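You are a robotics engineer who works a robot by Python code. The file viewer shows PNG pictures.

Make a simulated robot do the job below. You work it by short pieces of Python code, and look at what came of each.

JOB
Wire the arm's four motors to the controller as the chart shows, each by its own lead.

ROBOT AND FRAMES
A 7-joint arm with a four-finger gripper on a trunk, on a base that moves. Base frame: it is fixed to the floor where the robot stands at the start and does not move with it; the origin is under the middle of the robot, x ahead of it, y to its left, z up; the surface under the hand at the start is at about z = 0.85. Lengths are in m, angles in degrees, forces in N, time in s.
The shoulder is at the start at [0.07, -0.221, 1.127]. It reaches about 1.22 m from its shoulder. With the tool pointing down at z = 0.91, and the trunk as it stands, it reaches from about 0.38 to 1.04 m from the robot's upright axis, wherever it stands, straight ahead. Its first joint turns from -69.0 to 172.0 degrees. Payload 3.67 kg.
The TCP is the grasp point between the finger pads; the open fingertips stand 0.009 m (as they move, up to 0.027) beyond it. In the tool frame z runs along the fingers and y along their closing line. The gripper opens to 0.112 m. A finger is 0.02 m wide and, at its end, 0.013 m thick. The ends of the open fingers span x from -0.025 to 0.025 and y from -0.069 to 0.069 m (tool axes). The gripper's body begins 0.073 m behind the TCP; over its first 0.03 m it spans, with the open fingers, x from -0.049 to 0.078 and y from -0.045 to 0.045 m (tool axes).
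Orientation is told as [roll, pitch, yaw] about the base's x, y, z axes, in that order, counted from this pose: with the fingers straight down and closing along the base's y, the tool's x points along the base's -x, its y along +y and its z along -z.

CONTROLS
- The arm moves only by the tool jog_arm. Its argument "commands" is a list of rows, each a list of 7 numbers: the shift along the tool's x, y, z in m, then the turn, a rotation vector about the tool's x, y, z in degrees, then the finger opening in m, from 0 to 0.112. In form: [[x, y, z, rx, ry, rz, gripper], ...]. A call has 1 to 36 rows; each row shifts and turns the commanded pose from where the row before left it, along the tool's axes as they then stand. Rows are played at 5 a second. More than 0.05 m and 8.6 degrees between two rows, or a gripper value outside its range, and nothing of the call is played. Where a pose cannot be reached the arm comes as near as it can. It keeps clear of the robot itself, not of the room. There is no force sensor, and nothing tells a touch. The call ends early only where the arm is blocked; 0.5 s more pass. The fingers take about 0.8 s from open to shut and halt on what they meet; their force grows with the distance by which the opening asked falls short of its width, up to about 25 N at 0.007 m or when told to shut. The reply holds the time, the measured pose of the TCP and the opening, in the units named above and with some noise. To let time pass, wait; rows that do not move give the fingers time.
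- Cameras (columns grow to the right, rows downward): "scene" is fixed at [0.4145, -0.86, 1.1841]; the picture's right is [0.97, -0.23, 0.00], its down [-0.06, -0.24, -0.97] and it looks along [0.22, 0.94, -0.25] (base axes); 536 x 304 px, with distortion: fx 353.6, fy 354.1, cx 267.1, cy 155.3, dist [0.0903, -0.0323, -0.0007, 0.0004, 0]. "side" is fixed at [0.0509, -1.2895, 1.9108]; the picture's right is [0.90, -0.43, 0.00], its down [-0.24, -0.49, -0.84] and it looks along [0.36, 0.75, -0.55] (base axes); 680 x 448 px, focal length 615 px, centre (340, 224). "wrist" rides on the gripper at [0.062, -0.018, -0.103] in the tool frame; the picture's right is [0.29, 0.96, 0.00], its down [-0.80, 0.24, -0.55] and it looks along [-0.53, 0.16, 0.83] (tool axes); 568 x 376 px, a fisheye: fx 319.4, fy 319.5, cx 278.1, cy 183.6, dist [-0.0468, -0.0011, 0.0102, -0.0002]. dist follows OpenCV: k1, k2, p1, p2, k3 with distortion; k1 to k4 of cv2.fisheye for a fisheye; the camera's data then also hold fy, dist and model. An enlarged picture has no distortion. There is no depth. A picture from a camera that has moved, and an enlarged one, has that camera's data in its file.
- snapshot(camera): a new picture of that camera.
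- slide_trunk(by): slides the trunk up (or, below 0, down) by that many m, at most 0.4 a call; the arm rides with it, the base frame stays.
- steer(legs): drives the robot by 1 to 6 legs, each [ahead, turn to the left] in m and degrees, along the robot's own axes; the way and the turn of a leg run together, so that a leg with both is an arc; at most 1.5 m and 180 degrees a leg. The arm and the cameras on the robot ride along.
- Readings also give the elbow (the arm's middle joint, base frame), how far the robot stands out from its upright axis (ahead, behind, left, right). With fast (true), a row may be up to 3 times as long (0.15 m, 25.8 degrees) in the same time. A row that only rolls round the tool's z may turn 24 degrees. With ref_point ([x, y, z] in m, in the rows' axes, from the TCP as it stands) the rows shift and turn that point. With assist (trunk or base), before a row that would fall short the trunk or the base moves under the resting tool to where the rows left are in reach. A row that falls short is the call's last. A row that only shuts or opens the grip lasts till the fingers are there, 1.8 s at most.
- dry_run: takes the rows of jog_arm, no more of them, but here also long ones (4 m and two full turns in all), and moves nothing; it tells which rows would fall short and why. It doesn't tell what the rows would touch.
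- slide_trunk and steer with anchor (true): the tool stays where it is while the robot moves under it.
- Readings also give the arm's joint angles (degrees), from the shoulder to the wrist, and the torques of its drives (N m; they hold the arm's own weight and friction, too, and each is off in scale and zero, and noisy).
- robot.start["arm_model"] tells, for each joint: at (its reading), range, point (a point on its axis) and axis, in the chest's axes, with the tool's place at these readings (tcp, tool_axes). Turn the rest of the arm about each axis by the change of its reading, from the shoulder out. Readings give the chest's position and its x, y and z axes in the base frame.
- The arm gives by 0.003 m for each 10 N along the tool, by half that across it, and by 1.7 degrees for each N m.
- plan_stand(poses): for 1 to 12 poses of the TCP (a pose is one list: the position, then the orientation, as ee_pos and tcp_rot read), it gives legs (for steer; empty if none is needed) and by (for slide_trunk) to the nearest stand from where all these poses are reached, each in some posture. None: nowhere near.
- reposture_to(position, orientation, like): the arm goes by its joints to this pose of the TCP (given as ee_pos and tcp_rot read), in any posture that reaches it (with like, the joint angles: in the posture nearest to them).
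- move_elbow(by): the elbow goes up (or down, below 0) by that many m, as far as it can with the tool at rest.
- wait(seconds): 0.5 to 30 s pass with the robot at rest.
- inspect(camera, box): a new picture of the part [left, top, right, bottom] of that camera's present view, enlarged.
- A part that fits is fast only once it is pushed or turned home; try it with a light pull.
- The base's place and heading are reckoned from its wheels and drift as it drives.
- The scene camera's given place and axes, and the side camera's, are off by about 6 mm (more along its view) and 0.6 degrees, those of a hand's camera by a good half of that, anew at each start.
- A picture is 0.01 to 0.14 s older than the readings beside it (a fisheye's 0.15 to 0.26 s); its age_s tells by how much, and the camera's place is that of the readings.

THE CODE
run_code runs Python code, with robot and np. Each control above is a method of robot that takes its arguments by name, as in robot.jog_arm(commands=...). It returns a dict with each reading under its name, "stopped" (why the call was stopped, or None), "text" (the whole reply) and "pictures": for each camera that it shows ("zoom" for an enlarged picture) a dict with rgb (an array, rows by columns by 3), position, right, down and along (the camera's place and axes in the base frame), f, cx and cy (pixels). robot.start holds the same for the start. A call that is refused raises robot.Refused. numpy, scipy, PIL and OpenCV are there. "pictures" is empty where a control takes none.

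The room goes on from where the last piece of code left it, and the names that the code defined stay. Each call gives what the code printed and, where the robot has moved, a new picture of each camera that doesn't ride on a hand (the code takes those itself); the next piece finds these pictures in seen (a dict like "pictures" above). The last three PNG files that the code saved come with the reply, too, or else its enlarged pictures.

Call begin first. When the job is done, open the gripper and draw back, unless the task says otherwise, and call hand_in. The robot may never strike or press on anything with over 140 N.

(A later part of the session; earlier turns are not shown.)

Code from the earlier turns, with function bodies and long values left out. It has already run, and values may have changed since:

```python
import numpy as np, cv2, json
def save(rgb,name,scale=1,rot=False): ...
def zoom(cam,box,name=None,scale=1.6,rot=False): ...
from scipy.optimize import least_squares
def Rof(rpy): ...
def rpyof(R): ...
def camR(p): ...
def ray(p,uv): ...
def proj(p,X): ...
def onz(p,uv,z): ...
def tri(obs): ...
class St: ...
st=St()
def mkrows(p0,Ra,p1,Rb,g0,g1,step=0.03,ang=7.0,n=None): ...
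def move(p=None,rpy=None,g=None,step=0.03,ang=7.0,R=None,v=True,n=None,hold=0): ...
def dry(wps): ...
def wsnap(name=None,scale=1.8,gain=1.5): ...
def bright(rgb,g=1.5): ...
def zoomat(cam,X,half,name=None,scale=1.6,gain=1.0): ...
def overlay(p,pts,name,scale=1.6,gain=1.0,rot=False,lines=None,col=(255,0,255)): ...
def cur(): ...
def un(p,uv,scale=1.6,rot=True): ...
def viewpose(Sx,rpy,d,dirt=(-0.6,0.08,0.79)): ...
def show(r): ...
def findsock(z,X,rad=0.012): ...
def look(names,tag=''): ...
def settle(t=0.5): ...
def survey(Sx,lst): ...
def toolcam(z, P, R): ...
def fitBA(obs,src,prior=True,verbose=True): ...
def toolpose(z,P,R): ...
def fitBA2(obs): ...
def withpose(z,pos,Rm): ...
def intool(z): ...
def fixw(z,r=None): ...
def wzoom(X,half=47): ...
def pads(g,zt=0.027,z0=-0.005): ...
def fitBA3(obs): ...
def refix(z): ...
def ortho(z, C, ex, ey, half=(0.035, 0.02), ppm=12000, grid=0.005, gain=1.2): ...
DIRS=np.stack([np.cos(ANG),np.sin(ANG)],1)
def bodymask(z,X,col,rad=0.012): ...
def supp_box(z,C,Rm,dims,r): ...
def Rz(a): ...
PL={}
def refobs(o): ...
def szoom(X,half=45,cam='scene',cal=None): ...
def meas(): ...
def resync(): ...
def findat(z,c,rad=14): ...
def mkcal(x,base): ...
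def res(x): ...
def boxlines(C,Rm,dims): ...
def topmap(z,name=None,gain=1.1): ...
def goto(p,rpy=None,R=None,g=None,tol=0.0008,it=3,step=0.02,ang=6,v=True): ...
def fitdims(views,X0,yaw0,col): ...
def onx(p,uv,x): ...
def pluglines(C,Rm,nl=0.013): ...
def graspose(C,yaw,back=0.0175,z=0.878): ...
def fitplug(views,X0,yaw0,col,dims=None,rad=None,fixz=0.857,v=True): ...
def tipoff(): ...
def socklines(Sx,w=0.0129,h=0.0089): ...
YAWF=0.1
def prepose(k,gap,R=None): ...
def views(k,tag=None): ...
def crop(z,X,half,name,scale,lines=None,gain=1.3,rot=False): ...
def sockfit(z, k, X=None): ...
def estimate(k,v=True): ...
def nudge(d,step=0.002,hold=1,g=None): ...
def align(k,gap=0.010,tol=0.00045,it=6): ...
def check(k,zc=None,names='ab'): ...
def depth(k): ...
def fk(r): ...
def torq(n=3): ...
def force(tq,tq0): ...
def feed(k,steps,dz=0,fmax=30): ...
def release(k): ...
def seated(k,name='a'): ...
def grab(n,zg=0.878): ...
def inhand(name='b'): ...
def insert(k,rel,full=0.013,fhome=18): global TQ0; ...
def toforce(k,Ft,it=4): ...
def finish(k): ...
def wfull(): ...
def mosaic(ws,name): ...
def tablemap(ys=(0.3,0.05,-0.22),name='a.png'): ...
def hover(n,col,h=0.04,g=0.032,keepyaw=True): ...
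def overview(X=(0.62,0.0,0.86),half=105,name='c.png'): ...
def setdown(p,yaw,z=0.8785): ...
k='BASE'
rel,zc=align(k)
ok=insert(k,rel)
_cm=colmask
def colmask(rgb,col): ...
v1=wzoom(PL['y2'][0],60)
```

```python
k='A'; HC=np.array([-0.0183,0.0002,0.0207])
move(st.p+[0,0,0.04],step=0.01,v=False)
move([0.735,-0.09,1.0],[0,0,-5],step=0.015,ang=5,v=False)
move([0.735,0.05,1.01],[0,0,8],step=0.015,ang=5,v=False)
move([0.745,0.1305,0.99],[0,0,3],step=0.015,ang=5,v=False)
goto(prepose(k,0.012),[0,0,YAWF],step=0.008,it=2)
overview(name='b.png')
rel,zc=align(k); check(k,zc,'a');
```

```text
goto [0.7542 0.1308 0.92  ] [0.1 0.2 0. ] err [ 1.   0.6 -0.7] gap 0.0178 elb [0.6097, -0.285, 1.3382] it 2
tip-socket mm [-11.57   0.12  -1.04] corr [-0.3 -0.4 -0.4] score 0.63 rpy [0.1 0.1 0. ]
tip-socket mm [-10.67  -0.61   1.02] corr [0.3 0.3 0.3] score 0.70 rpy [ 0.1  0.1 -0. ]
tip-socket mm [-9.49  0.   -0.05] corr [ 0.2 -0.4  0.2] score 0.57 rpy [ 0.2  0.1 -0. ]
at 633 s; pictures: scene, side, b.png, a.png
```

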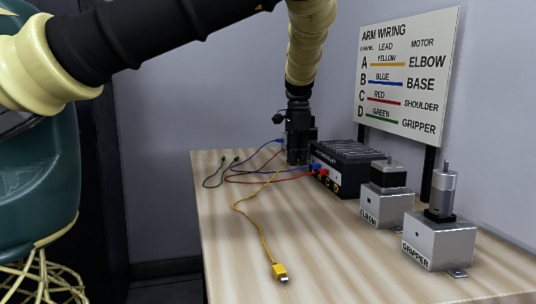

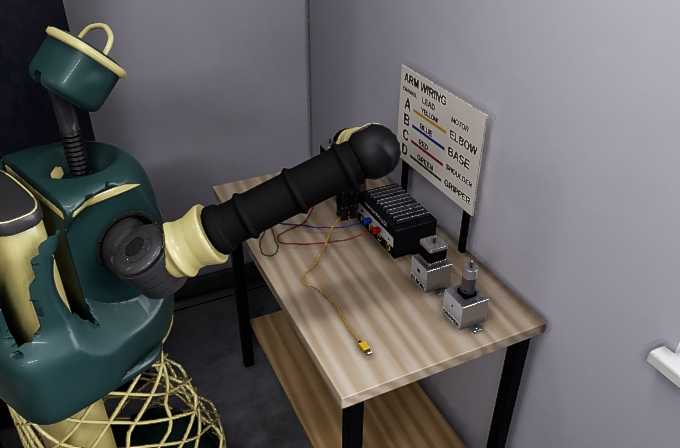

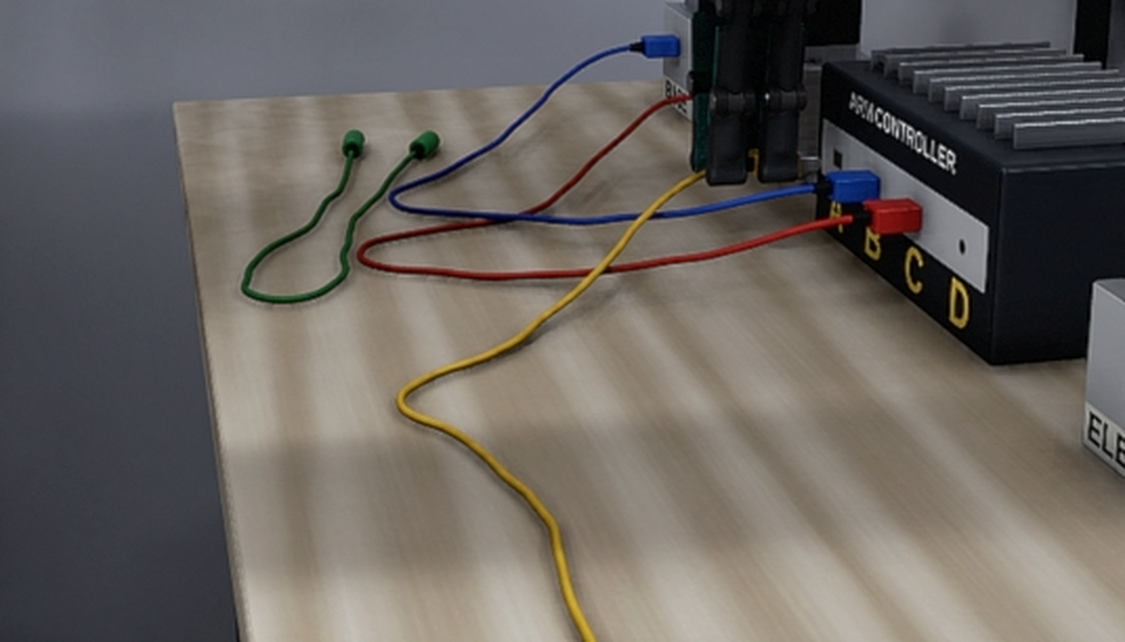

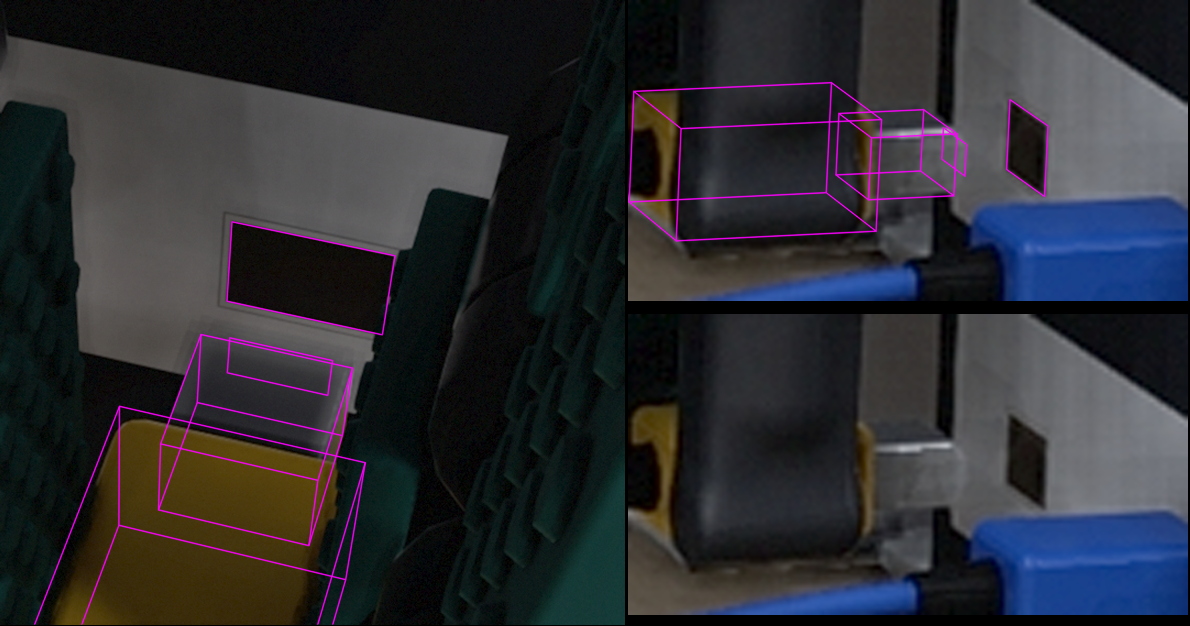

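```python
ok=insert(k,rel); print(ok); check(k,None,'c')
if ok: finish(k)
```

```text
cmd x 0.7646 tip [-0.5  1.4  0.4] F [ 0.  -0.4  0.3] [0.2, 0.1, 0.0]
cmd x 0.7666 tip [ 1.2  0.8 -0.3] F [-0.   0.1  0.4] [0.2, 0.1, 0.0]
cmd x 0.7686 tip [ 1.8  1.  -0.4] F [ 1.3 -0.1  2. ] [0.1, 0.4, 0.0]
cmd x 0.7706 tip [ 3.3  0.4 -1. ] F [ 3.5 -0.2  2.3] [0.2, 0.3, 0.2]
cmd x 0.7726 tip [ 5.2  1.1 -1. ] F [2.8 0.6 2.6] [0.1, 0.3, 0.1]
cmd x 0.7746 tip [ 6.5  0.9 -0.8] F [4.2 1.  2.1] [0.1, 0.3, 0.0]
cmd x 0.7766 tip [ 8.3  0.9 -0.6] F [8.  0.4 3.4] [-0.2, 0.7, 0.0]
cmd x 0.7786 tip [9.2 0.7 0.1] F [10.5  0.3  3.2] [0.1, 0.9, 0.1]
cmd x 0.7801 tip [9.5 0.7 0.2] F [12.   0.1  1.9] [0.1, 0.8, 0.1]
cmd x 0.7816 tip [11.6  0.2 -0.3] F [8.7 0.9 2.2] [-0.1, 0.6, 0.0]
cmd x 0.7831 tip [13.   0.7 -1. ] F [10.6  0.6  1.1] [-0.1, 0.7, 0.1]
cmd x 0.7846 tip [12.8  0.3 -0.7] F [16.4  3.2 -0.3] [-0.2, 0.7, 0.0]
cmd x 0.7861 tip [12.6  0.8 -0.2] F [19.3  2.   2.2] [-0.1, 0.9, -0.1]
True
  aim -3.5 F [-5.1  0.1  1.7] tip [13.   0.8 -0.1] cmd x 0.7783
  aim 13 F [12.8  0.8  1.3] tip [12.8  0.3 -0.2] cmd x 0.7843
  aim 2 F [ 1.8 -0.7  2.5] tip [12.6  0.8 -0.3] cmd x 0.7794
at 690 s; pictures: scene, side, c.png, a.png, b.png
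```

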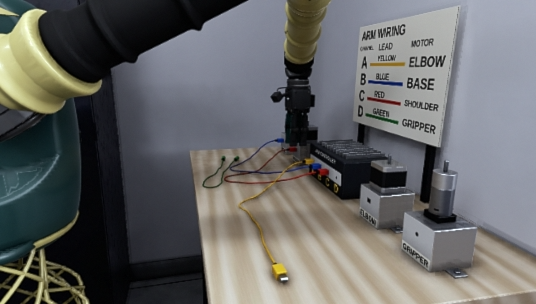

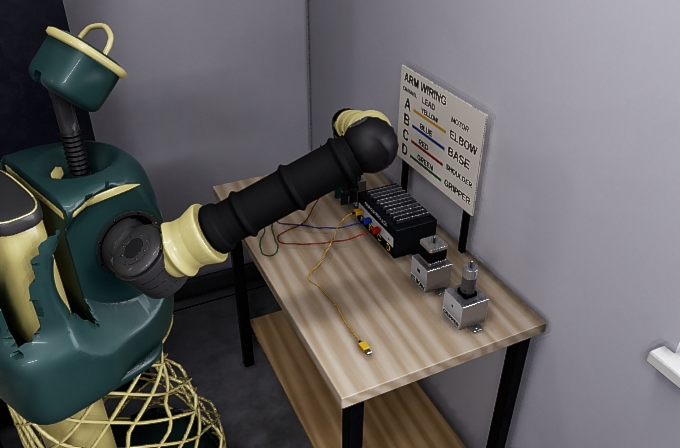

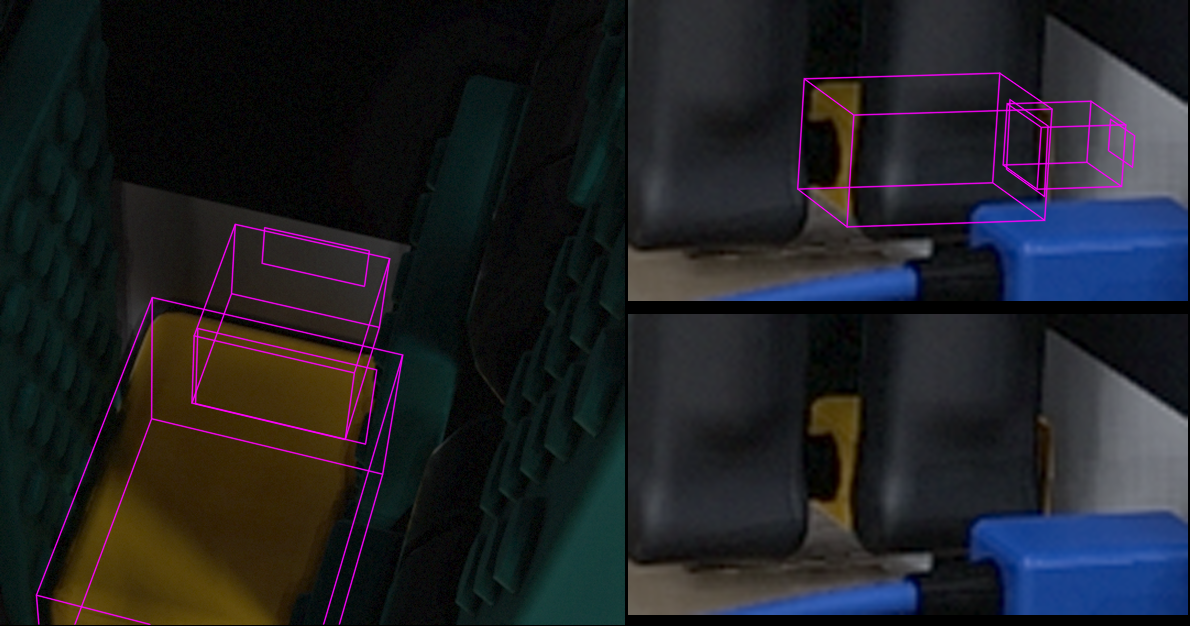

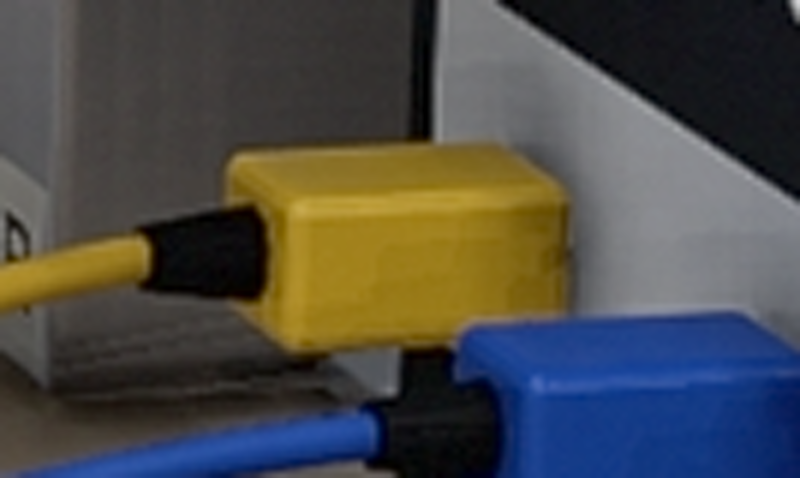

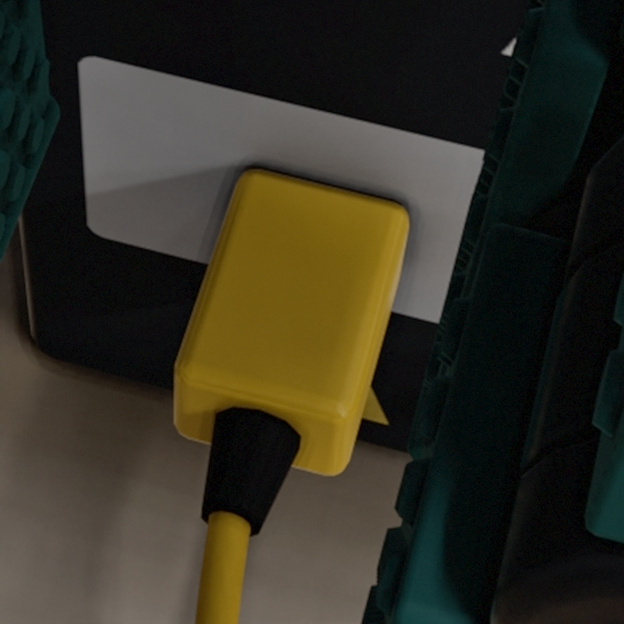

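```python
move([0.70,0.08,1.03],step=0.025,v=False)
move([0.62,-0.2,1.02],[0,0,-50],step=0.035,v=False)
move([0.565,-0.345,0.965],[0,3,-83],g=0.06,step=0.02,hold=2); settle()
PL['y1']=(np.array([0.5636,-0.3601,0.857]),-83)
v1=wzoom(PL['y1'][0],60); PL['y1']=fitplug([v1],*PL['y1'],'y')
overlay(v1,None,'c.png',scale=1.1,gain=1.3,rot=True,lines=pluglines(PL['y1'][0],Rz(PL['y1'][1])))
HC=np.array([-0.0175,0,0.021])
hover('y1','y'); grab('y1')
```

```text
t 695.3 pos [0.5675, -0.3461, 0.9671] rot [0.2, 3.0, -82.5] gap 0.06 q [139.4, 106.9, 57.3, 133.6, 93.3, 107.8, -46.0] elb [0.2538, -0.6826, 1.0241] stop None
   err mm [ 2.5 -1.1  2.1] deg [ 0.0252 -0.1981  0.4895]
plug [ 0.5635 -0.3588] yaw -87.0 rms 0.54 n 1 off [0.  0.1 0.2]
goto [ 0.5635 -0.3399  0.9187] [ -0.    0.1 -87.3] err [0.9 1.4 0.7] gap 0.0319 elb [0.2497, -0.6843, 1.0277] it 1
plug [ 0.5634 -0.359 ] yaw -86.4 rms 0.29 n 1 off [-0.  -0.1  0.1]
goto [ 0.5613 -0.3422  0.893 ] [ -0.1   0.1 -86.8] err [-1.2 -0.7 -1. ] gap 0.0319 elb [0.2387, -0.688, 1.0199] it 2
plug [ 0.5631 -0.3587] yaw -85.8 rms 0.41 n 2 off [ 0.2  0.3  0.1 -0.2 -0.4  0.4]
goto [ 0.5634 -0.3419  0.8785] [ -0.1   0.3 -87.3] err [ 1.2 -0.6  0.5] gap 0.0319 elb [0.2382, -0.6875, 1.0154] it 2
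t 707.1 pos [0.5628, -0.3419, 0.8777] rot [-0.1, 0.4, -87.3] gap 0.0182 q [134.1, 108.1, 49.6, 135.0, 82.9, 100.3, -42.0] elb [0.2379, -0.6856, 1.0198] stop None
   err mm [-0.5902 -0.0275 -0.7887] deg [ 0.141  -0.0154  0.0136]
expected in hand [-0.0167  0.0001  0.0209]
at 708 s; pictures: scene, side, c.png, a.png, b.png
```

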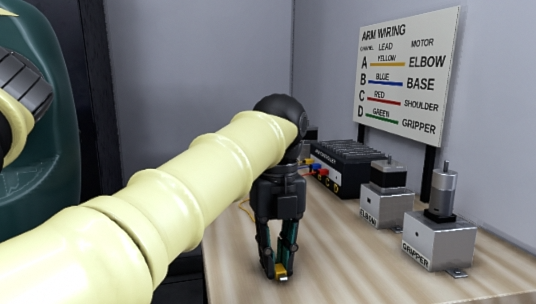

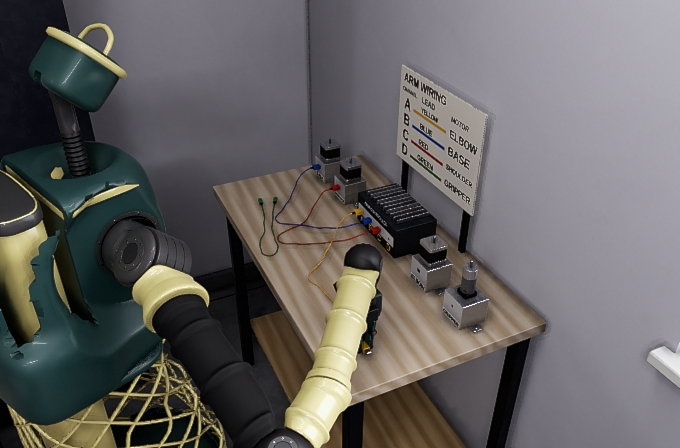

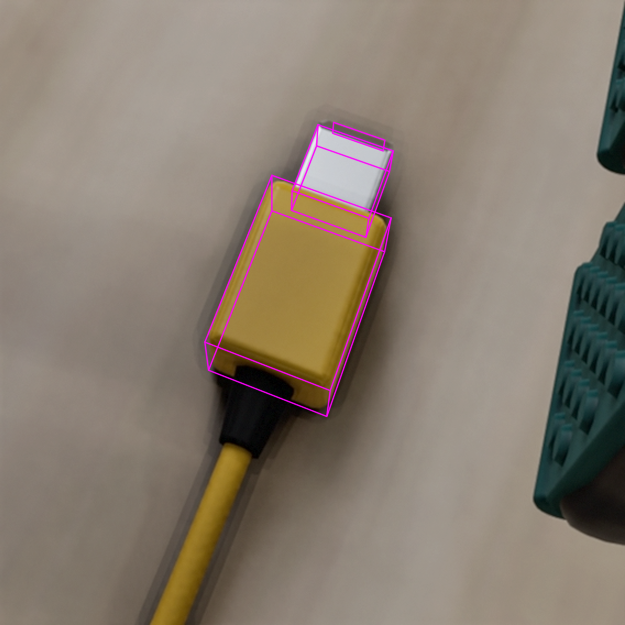

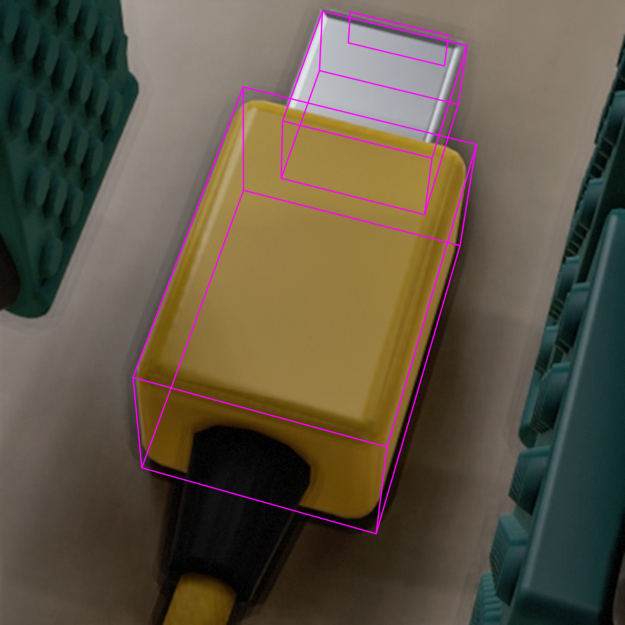

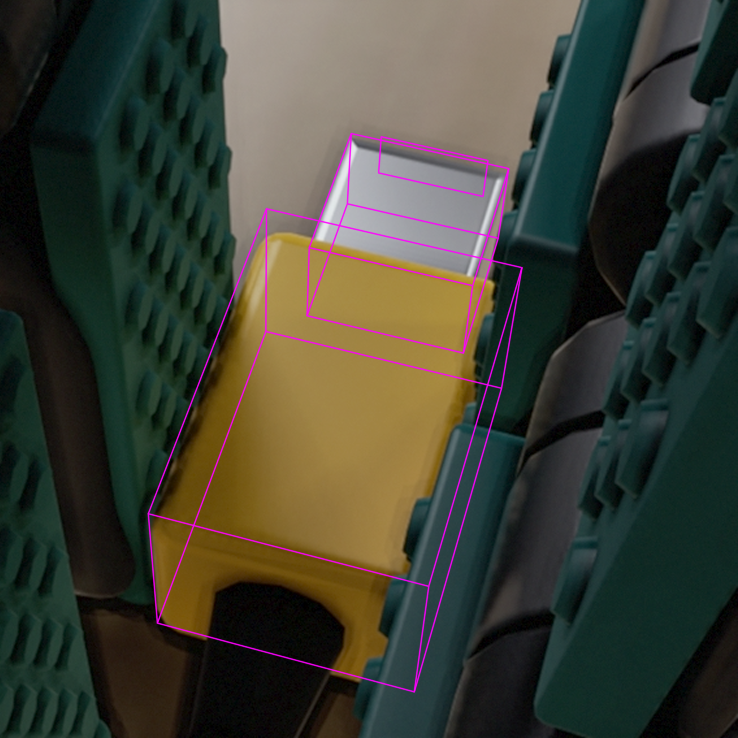

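```python
k='ELBOW'; HC=np.array([-0.0167,0.0,0.021])
move(st.p+[0.003,0.008,0.03],step=0.008,v=False)
move([0.66,-0.29,0.95],[0,0,-55],step=0.015,ang=5,v=False)
move([0.74,-0.21,0.95],[0,0,-5],step=0.012,ang=5,v=False)
goto(prepose(k,0.012),[0,0,YAWF],step=0.008,it=2)
overview((0.62,-0.05,0.86),name='b.png')
rel,zc=align(k); check(k,zc,'a');
```

```text
goto [ 0.7531 -0.202   0.9199] [ 0.  -0.2  0.1] err [-1.3  0.9 -1.3] gap 0.0182 elb [0.4666, -0.5794, 1.2318] it 2
tip-socket mm [-12.76   1.37  -0.65] corr [0.4 0.5 0.5] score 0.52 rpy [ 0.  -0.2  0.1]
tip-socket mm [-11.59   0.15   0.39] corr [0.2 0.2 0.2] score 0.58 rpy [-0.  -0.2  0.1]
tip-socket mm [-9.05 -0.52 -0.41] corr [0.  0.7 0.1] score 0.56 rpy [-0.  -0.2  0.1]
tip-socket mm [-10.47   0.1    1.22] corr [-0.1 -0.  -0.1] score 0.59 rpy [ 0.  -0.2  0.1]
tip-socket mm [-9.39 -0.49 -0.13] corr [ 0.2 -0.1  0.2] score 0.58 rpy [-0.  -0.3  0.1]
tip-socket mm [-10.23   0.18   0.9 ] corr [-0.4  0.1 -0.4] score 0.59 rpy [ 0.  -0.2  0.2]
at 724 s; pictures: scene, side, b.png, a.png
```

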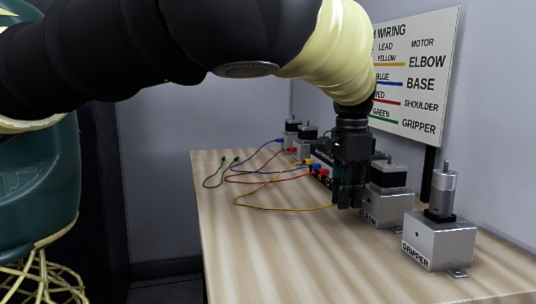

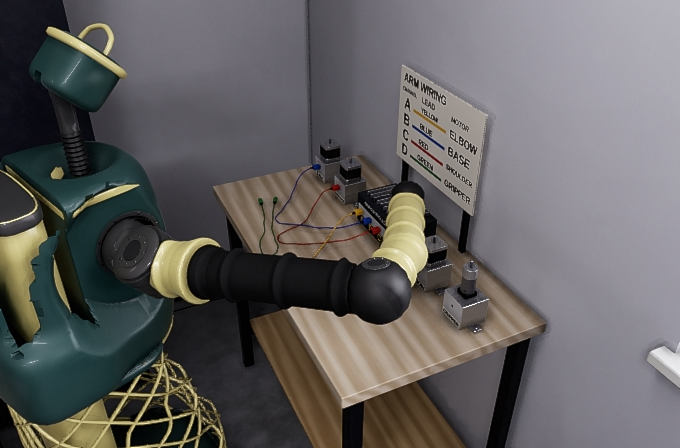

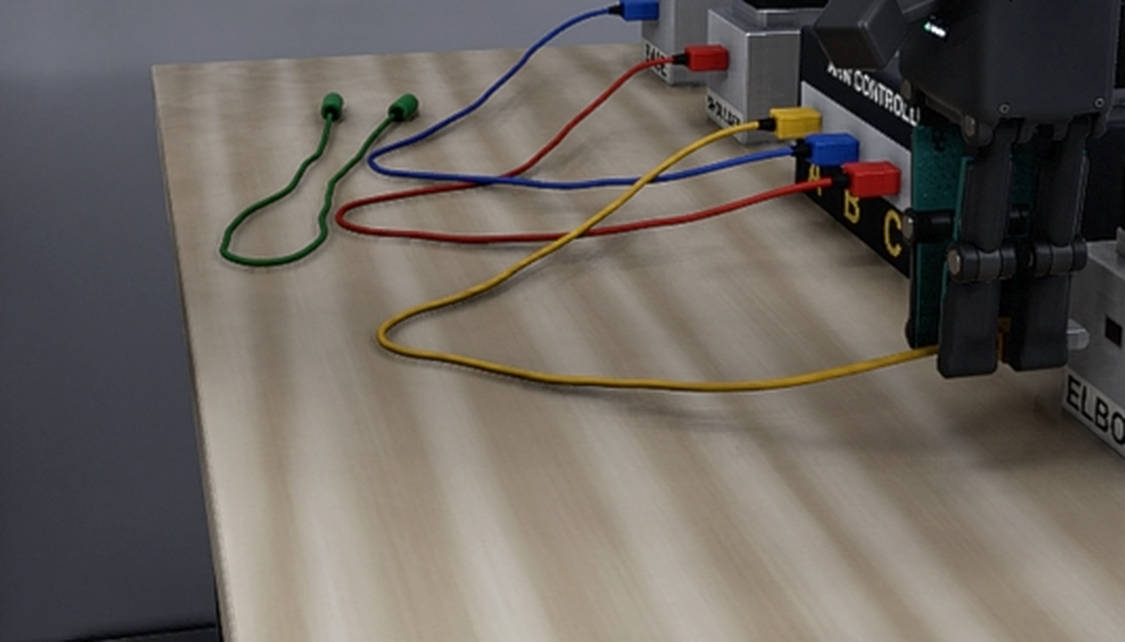

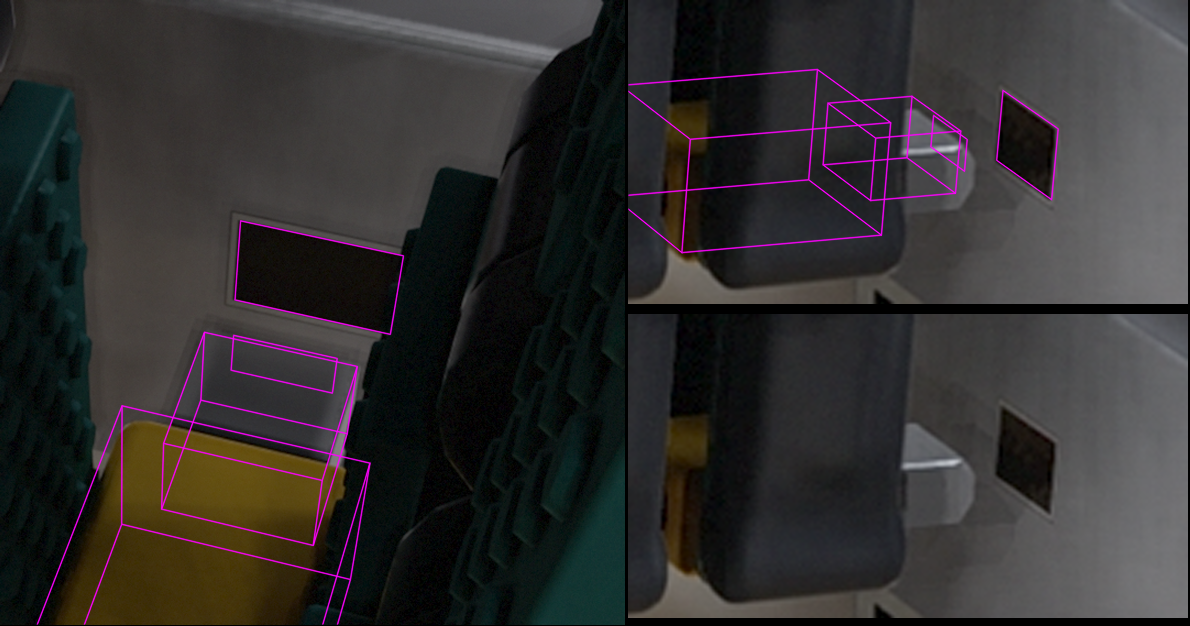

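```python
def align(k,gap=0.010,tol=0.00045,it=6,gain=0.5,bias=(0,0,0)):
    for i in range(it+1):
        rel,zc=estimate(k); e=np.array([-gap,0,0])+bias-rel
        if (np.abs(e[1:]).max()<tol and abs(e[0])<0.002) or i==it: break
        e[0]=e[0] if abs(e[0])>0.0015 else 0
        nudge(e*gain)
    return rel,zc
rel,zc=align(k); check(k,zc,'a');
```

```text
tip-socket mm [-9.67 -0.47 -0.87] corr [-0.   0.2  0. ] score 0.61 rpy [-0.  -0.2  0.1]
tip-socket mm [-9.68 -0.49 -0.84] corr [-0.   0.2 -0. ] score 0.62 rpy [ 0.  -0.2  0.1]
tip-socket mm [-9.05  0.51 -0.79] corr [0.5 0.9 0.6] score 0.56 rpy [ 0.  -0.2  0.1]
tip-socket mm [-9.03  0.51 -0.83] corr [0.5 0.9 0.6] score 0.56 rpy [-0.  -0.2  0.1]
tip-socket mm [-9.3  -0.44  0.19] corr [-0.   0.8  0.1] score 0.58 rpy [ 0.  -0.2  0.1]
at 729 s; pictures: scene, side, a.png
```

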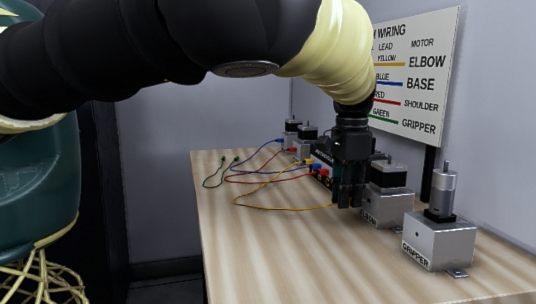

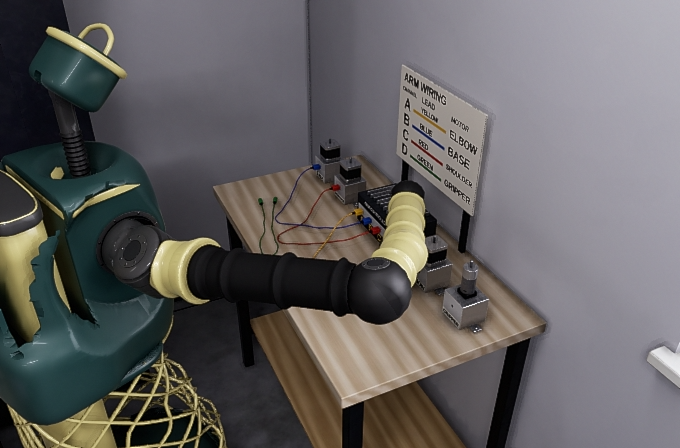

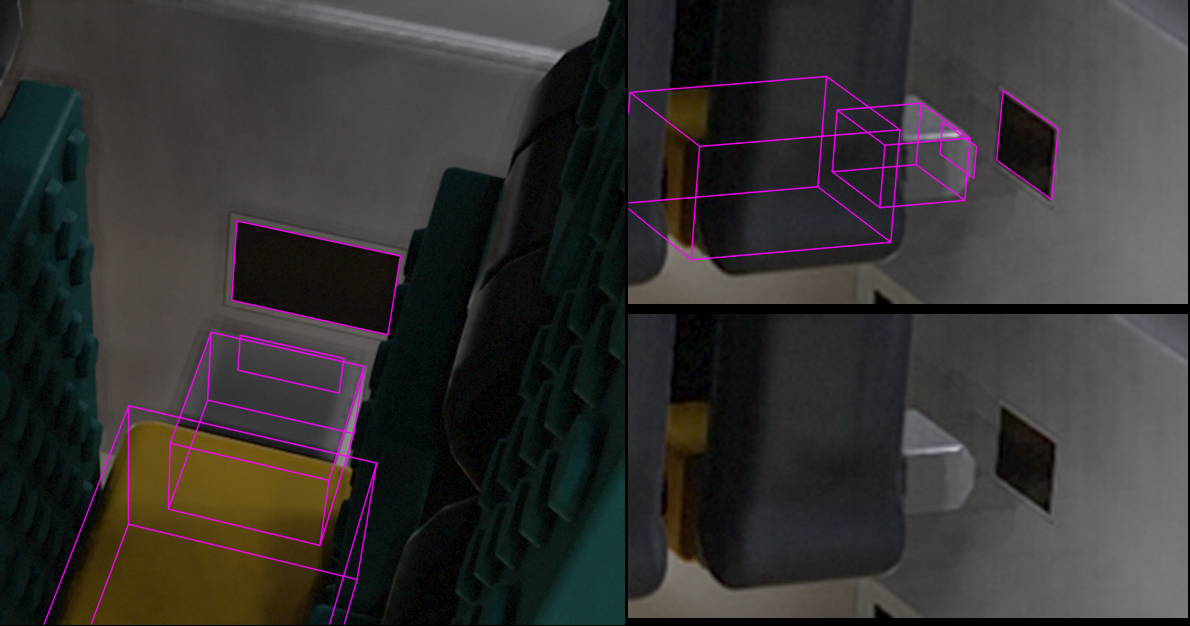

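```python
st.p=st.p+np.array([0,0,0]); nudge([0.002,0.0002,-0.0003]); rel=rel+[0.002,0,0]
ok=insert(k,rel); print(ok); check(k,None,'c')
if ok: finish(k)
```

```text
cmd x 0.7644 tip [-1.8 -0.6 -1.4] F [-0.3 -0.  -0.2] [-0.1, -0.2, 0.1]
cmd x 0.7664 tip [ 0.5 -0.5 -0.7] F [-0.2  0.2 -0. ] [-0.1, -0.2, 0.1]
cmd x 0.7684 tip [ 1.6 -0.7 -0.6] F [ 0.4 -0.8  2.6] [0.0, -0.1, 0.1]
cmd x 0.7704 tip [ 3.1 -0.1 -0.6] F [ 1.9 -0.5  2.3] [0.1, -0.1, 0.0]
cmd x 0.7724 tip [ 5.  -0.5 -1.2] F [ 4.2 -1.8  1.5] [0.1, 0.0, 0.2]
cmd x 0.7744 tip [ 6.8 -0.1 -1.1] F [ 3.1 -1.   2.3] [0.1, 0.0, 0.1]
cmd x 0.7764 tip [ 7.8 -0.3 -0.6] F [ 6.8 -0.8  2. ] [0.1, 0.2, 0.1]
cmd x 0.7784 tip [ 9.1 -0.4 -0.3] F [9.3 0.2 1.9] [0.0, 0.3, 0.1]
cmd x 0.7799 tip [10.1 -0.1 -0.4] F [11.1 -0.8  2.2] [0.1, 0.3, 0.3]
cmd x 0.7814 tip [12.8  0.2 -0.2] F [ 8.5 -0.3  2.1] [0.0, 0.3, 0.1]
cmd x 0.7829 tip [13.2 -0.8 -0.9] F [ 8.5 -0.5  2.7] [0.0, 0.3, 0.1]
cmd x 0.7844 tip [13.9 -0.3  0. ] F [10.9 -1.1  2.9] [0.1, 0.4, 0.2]
cmd x 0.7859 tip [14.2 -0.3 -0.1] F [13.8 -1.5  3.1] [0.1, 0.5, 0.2]
cmd x 0.7874 tip [14.2 -0.2 -0.8] F [20.2 -2.3  3.4] [0.1, 0.6, 0.2]
True
  aim -3.5 F [-3.8 -1.1  2.3] tip [13.8 -0.4 -0.3] cmd x 0.7781
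  aim 13 F [13.6 -0.6  2.5] tip [14.2 -0.7 -0.9] cmd x 0.7849
  aim 2 F [ 1.9 -2.3  2.7] tip [14.1 -0.6 -0.5] cmd x 0.7799
at 789 s; pictures: scene, side, c.png, a.png, b.png
```

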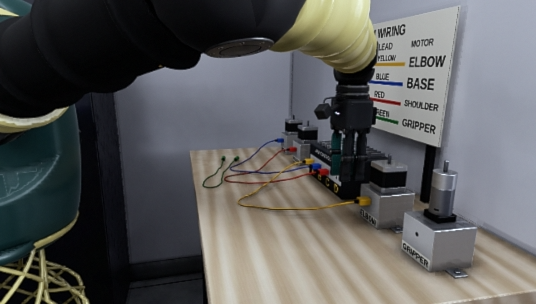

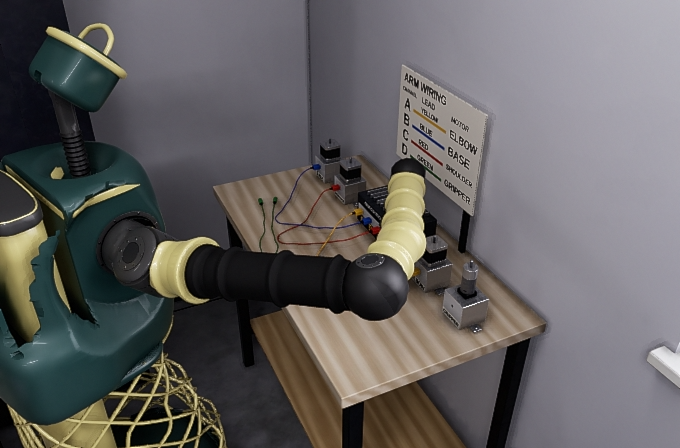

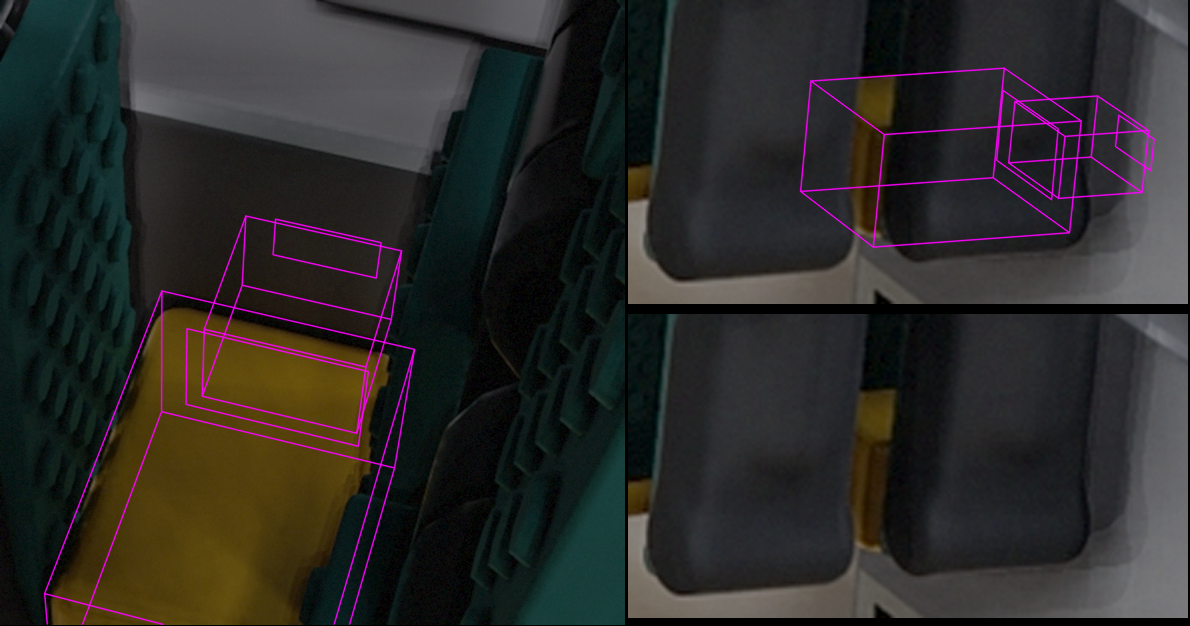

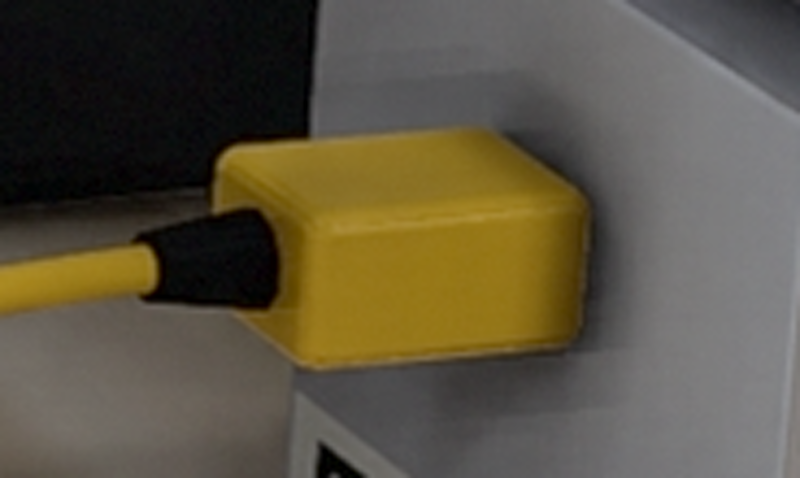

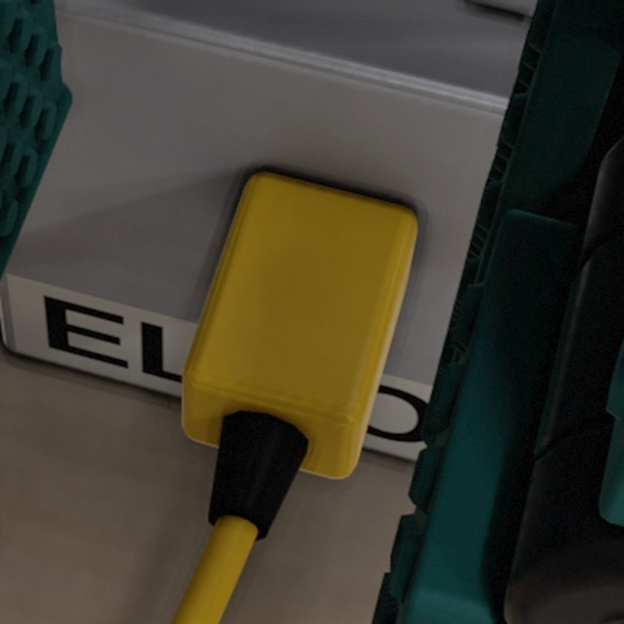

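```python
move([0.70,-0.2,1.06],step=0.025,v=False)
ws=tablemap(ys=(-0.22,0.05,0.3))
for wp in [([0.57,0.37,0.95],[0,0,80]),([0.565,0.37,0.878],[0,0,85]),([0.605,0.36,0.878],[0,0,62])]: dry([wp])
```

```text
([0.57, 0.37, 0.95], [0, 0, 80]) every row is in reach
([0.565, 0.37, 0.878], [0, 0, 85]) every row is in reach
([0.605, 0.36, 0.878], [0, 0, 62]) every row is in reach
at 797 s; pictures: scene, side, a.png
```

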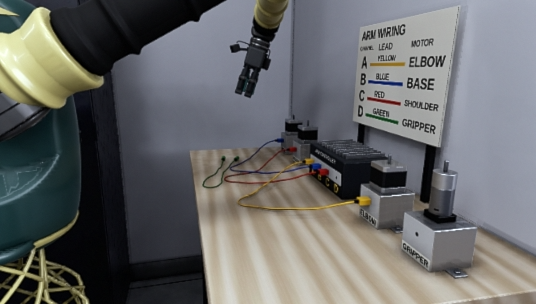

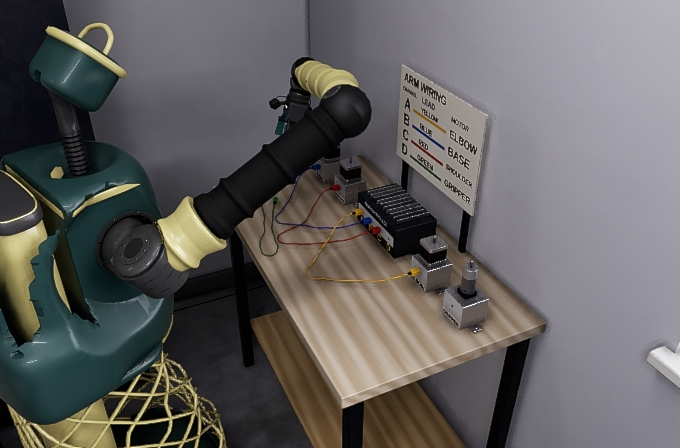

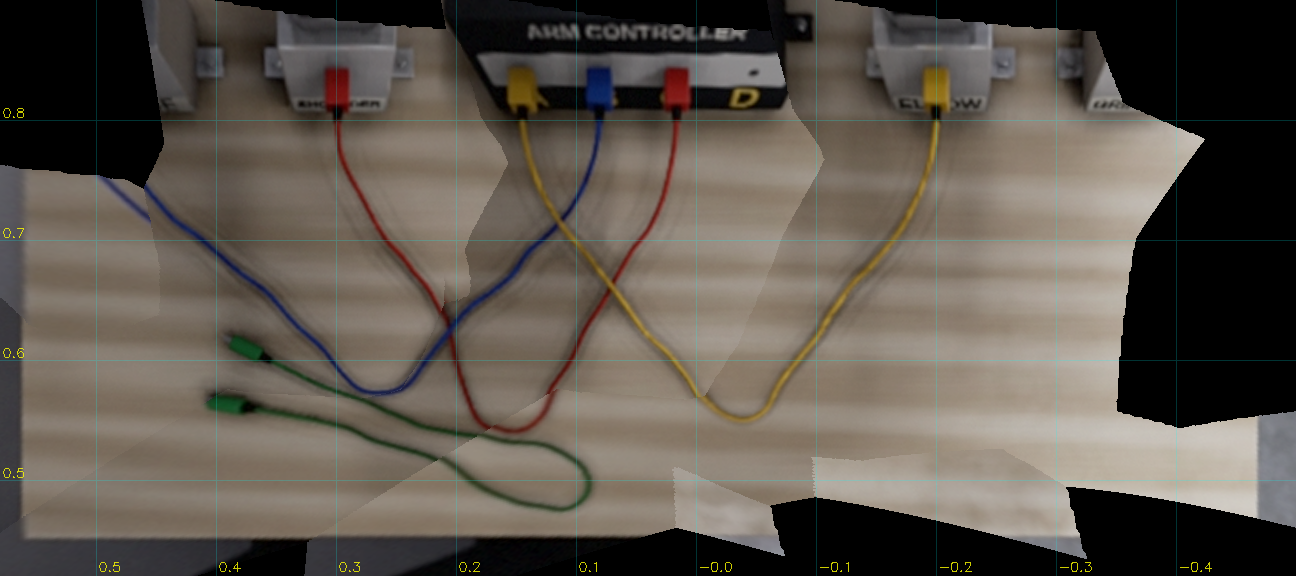

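```python
VG=[]
XG=np.array([0.587,0.384,0.856])
for p,rpy in [([0.60,0.40,0.94],[0,20,-15]),([0.535,0.39,0.925],[0,-15,-15]),([0.585,0.375,0.93],[0,0,65])]:
    move(p,rpy,g=0.112,hold=2,step=0.02); settle(); VG.append(wzoom(XG,85))
for n,z in zip('abc',VG): save(bright(z['rgb'],1.3),n+'.png',1.6,True)
```

```text
t 800.1 pos [0.5999, 0.401, 0.9418] rot [0.1, 19.7, -14.8] gap 0.1119 q [112.4, 9.5, 61.8, 87.1, 136.2, 66.0, -86.2] elb [0.6159, -0.0734, 1.3103] stop None
   err mm [-0.1  1.   1.8] deg [ 0.0138 -0.3141  0.166 ]
t 802.4 pos [0.5345, 0.3895, 0.9263] rot [0.0, -15.0, -14.9] gap 0.1119 q [130.6, -6.3, 50.1, 103.3, 116.0, 54.3, -57.7] elb [0.4921, 0.0329, 1.4463] stop None
   err mm [-0.5 -0.5  1.3] deg [0.  0.  0.1]
t 805.9 pos [0.586, 0.375, 0.931] rot [0.2, -0.1, 64.9] gap 0.1119 q [115.3, 9.3, 62.6, 97.6, 114.1, 65.7, -148.1] elb [0.6059, -0.0721, 1.3367] stop None
   err mm [1. 0. 1.] deg [ 0.1753  0.1388 -0.0998]
at 806 s; pictures: scene, side, a.png, b.png, c.png
```

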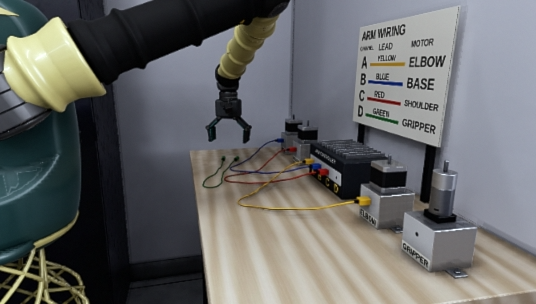

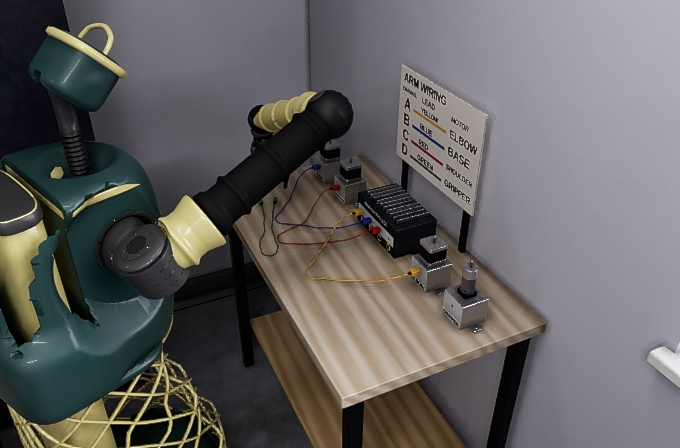

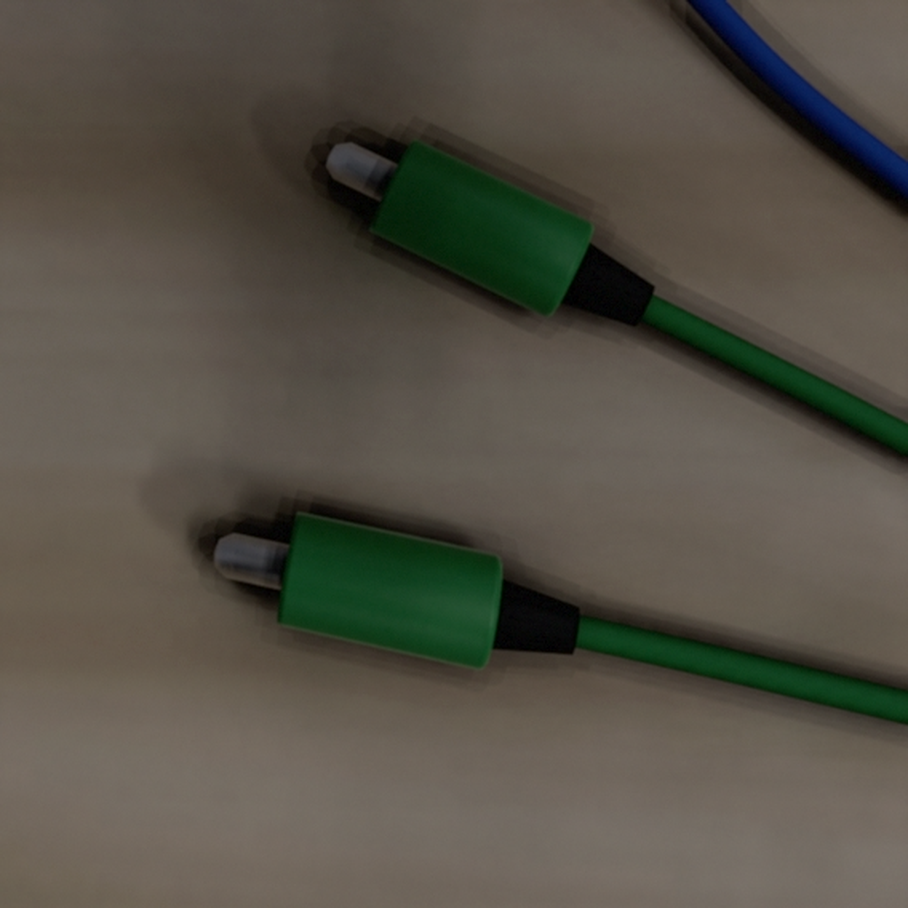

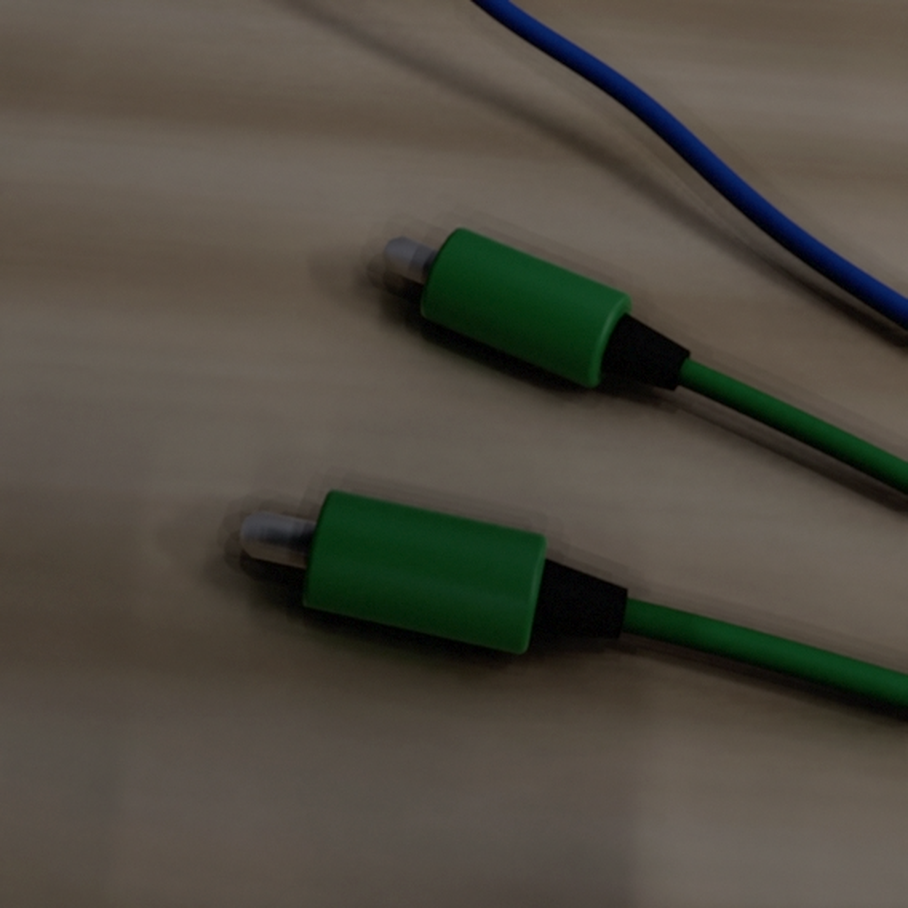

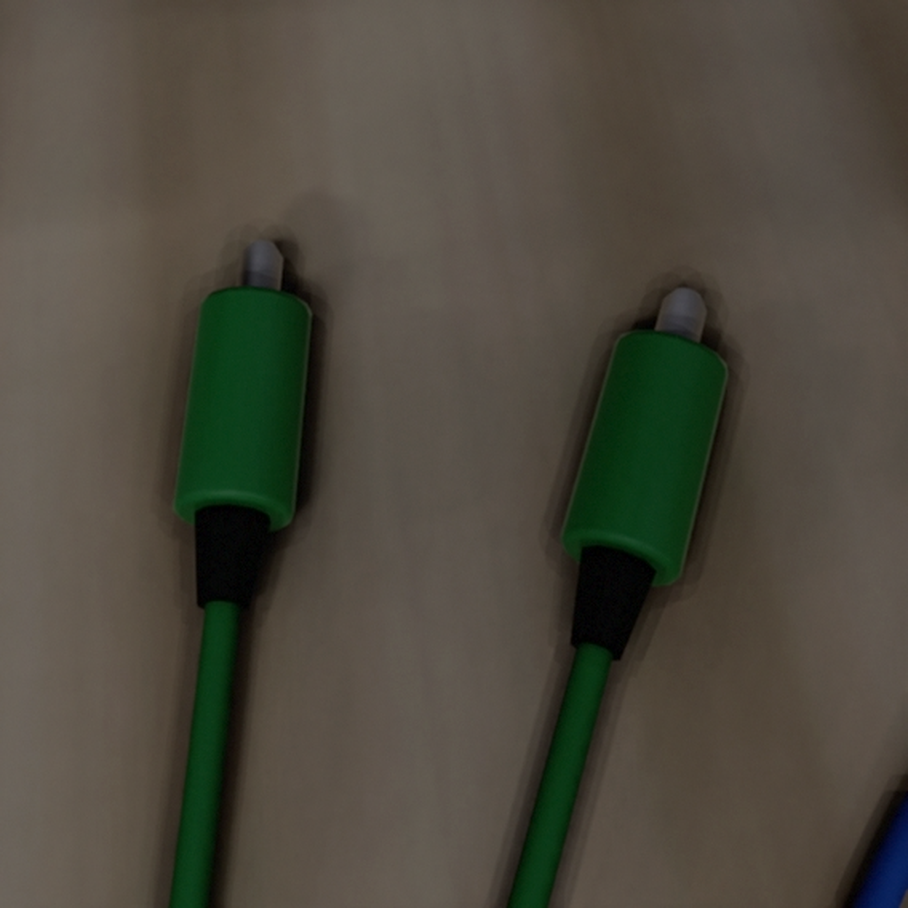

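```python
TT=np.linspace(0,2*np.pi,36,endpoint=False)
def cylpts(C,Rm,L_,D_,r=0.0007):
    out=[]
    for x,rr in((L_/2,D_/2-r),(L_/2-r,D_/2),(-L_/2+r,D_/2),(-L_/2,D_/2-r)):
        out.append(np.stack([np.full(36,x),rr*np.cos(TT),rr*np.sin(TT)],1))
    return np.array(C)+np.vstack(out)@Rm.T
def fitcyl(views,X0,yaw0,free=False,fixz=None):
    X0=np.array(X0,float); ms=[bodymask(z,X0,'g',0.015) for z in views]; vs=[(z,(m@DIRS.T).max(0)) for z,m in zip(views,ms) if m is not None]
    def res(x):
        out=[]
        for i,(z,s_) in enumerate(vs):
            sc=np.linalg.norm(x[:3]-z['position'])/z['f']*1000
            out+=list(((proj(z,cylpts(x[:3]+x[6+3*i:9+3*i],Rz(x[3]*1000),x[4],x[5]))@DIRS.T).max(0)-s_)*sc)
        pr=[] if free else [(x[4]-GL)*1e5,(x[5]-GD)*1e5]
        if fixz: pr.append((x[2]-fixz)*1e5)
        return np.array(out+list(x[6:]*1000*(0.6 if free else 2))+pr)
    s=least_squares(res,np.array([*X0[:2],fixz or X0[2]]+[yaw0/1000,GL,GD]+[0]*3*len(vs)),x_scale=1e-3,loss='soft_l1',f_scale=0.3)
    print('cyl',s.x[:3],'yaw %.1f'%(s.x[3]*1000),s.x[4:6]*1000,'rms %.2f'%np.sqrt(np.mean(s.fun**2)),np.round(s.x[6:]*1000,1)); fitcyl.x=s.x
    return s.x[:3].copy(),s.x[3]*1000
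GL,GD=0.024,0.013
PL['g2']=fitcyl(VG,[0.610,0.377,0.8565],62,True); PL['g1']=fitcyl(VG,[0.563,0.39,0.8565],82,True)
C,yaw=PL['g1']; Rm=Rz(yaw); off=fitcyl.x[6:].reshape(-1,3)
save(ortho(VG[0],C+off[0],Rm[:,0],Rm[:,1],half=(0.035,0.012),ppm=15000,gain=1.7),'a.png')
```

```text
cyl [0.6093 0.3741 0.8576] yaw 63.4 [25.8442 13.3646] rms 0.15 [ 0.4  0.4 -0.1  0.  -0.3 -0.2 -0.4 -0.1  0.3]
cyl [0.5636 0.3866 0.8574] yaw 79.6 [25.9749 13.2937] rms 0.14 [ 0.5  0.5 -0.5 -0.1 -0.4 -0.  -0.3 -0.   0.5]
at 806 s; pictures: a.png
```

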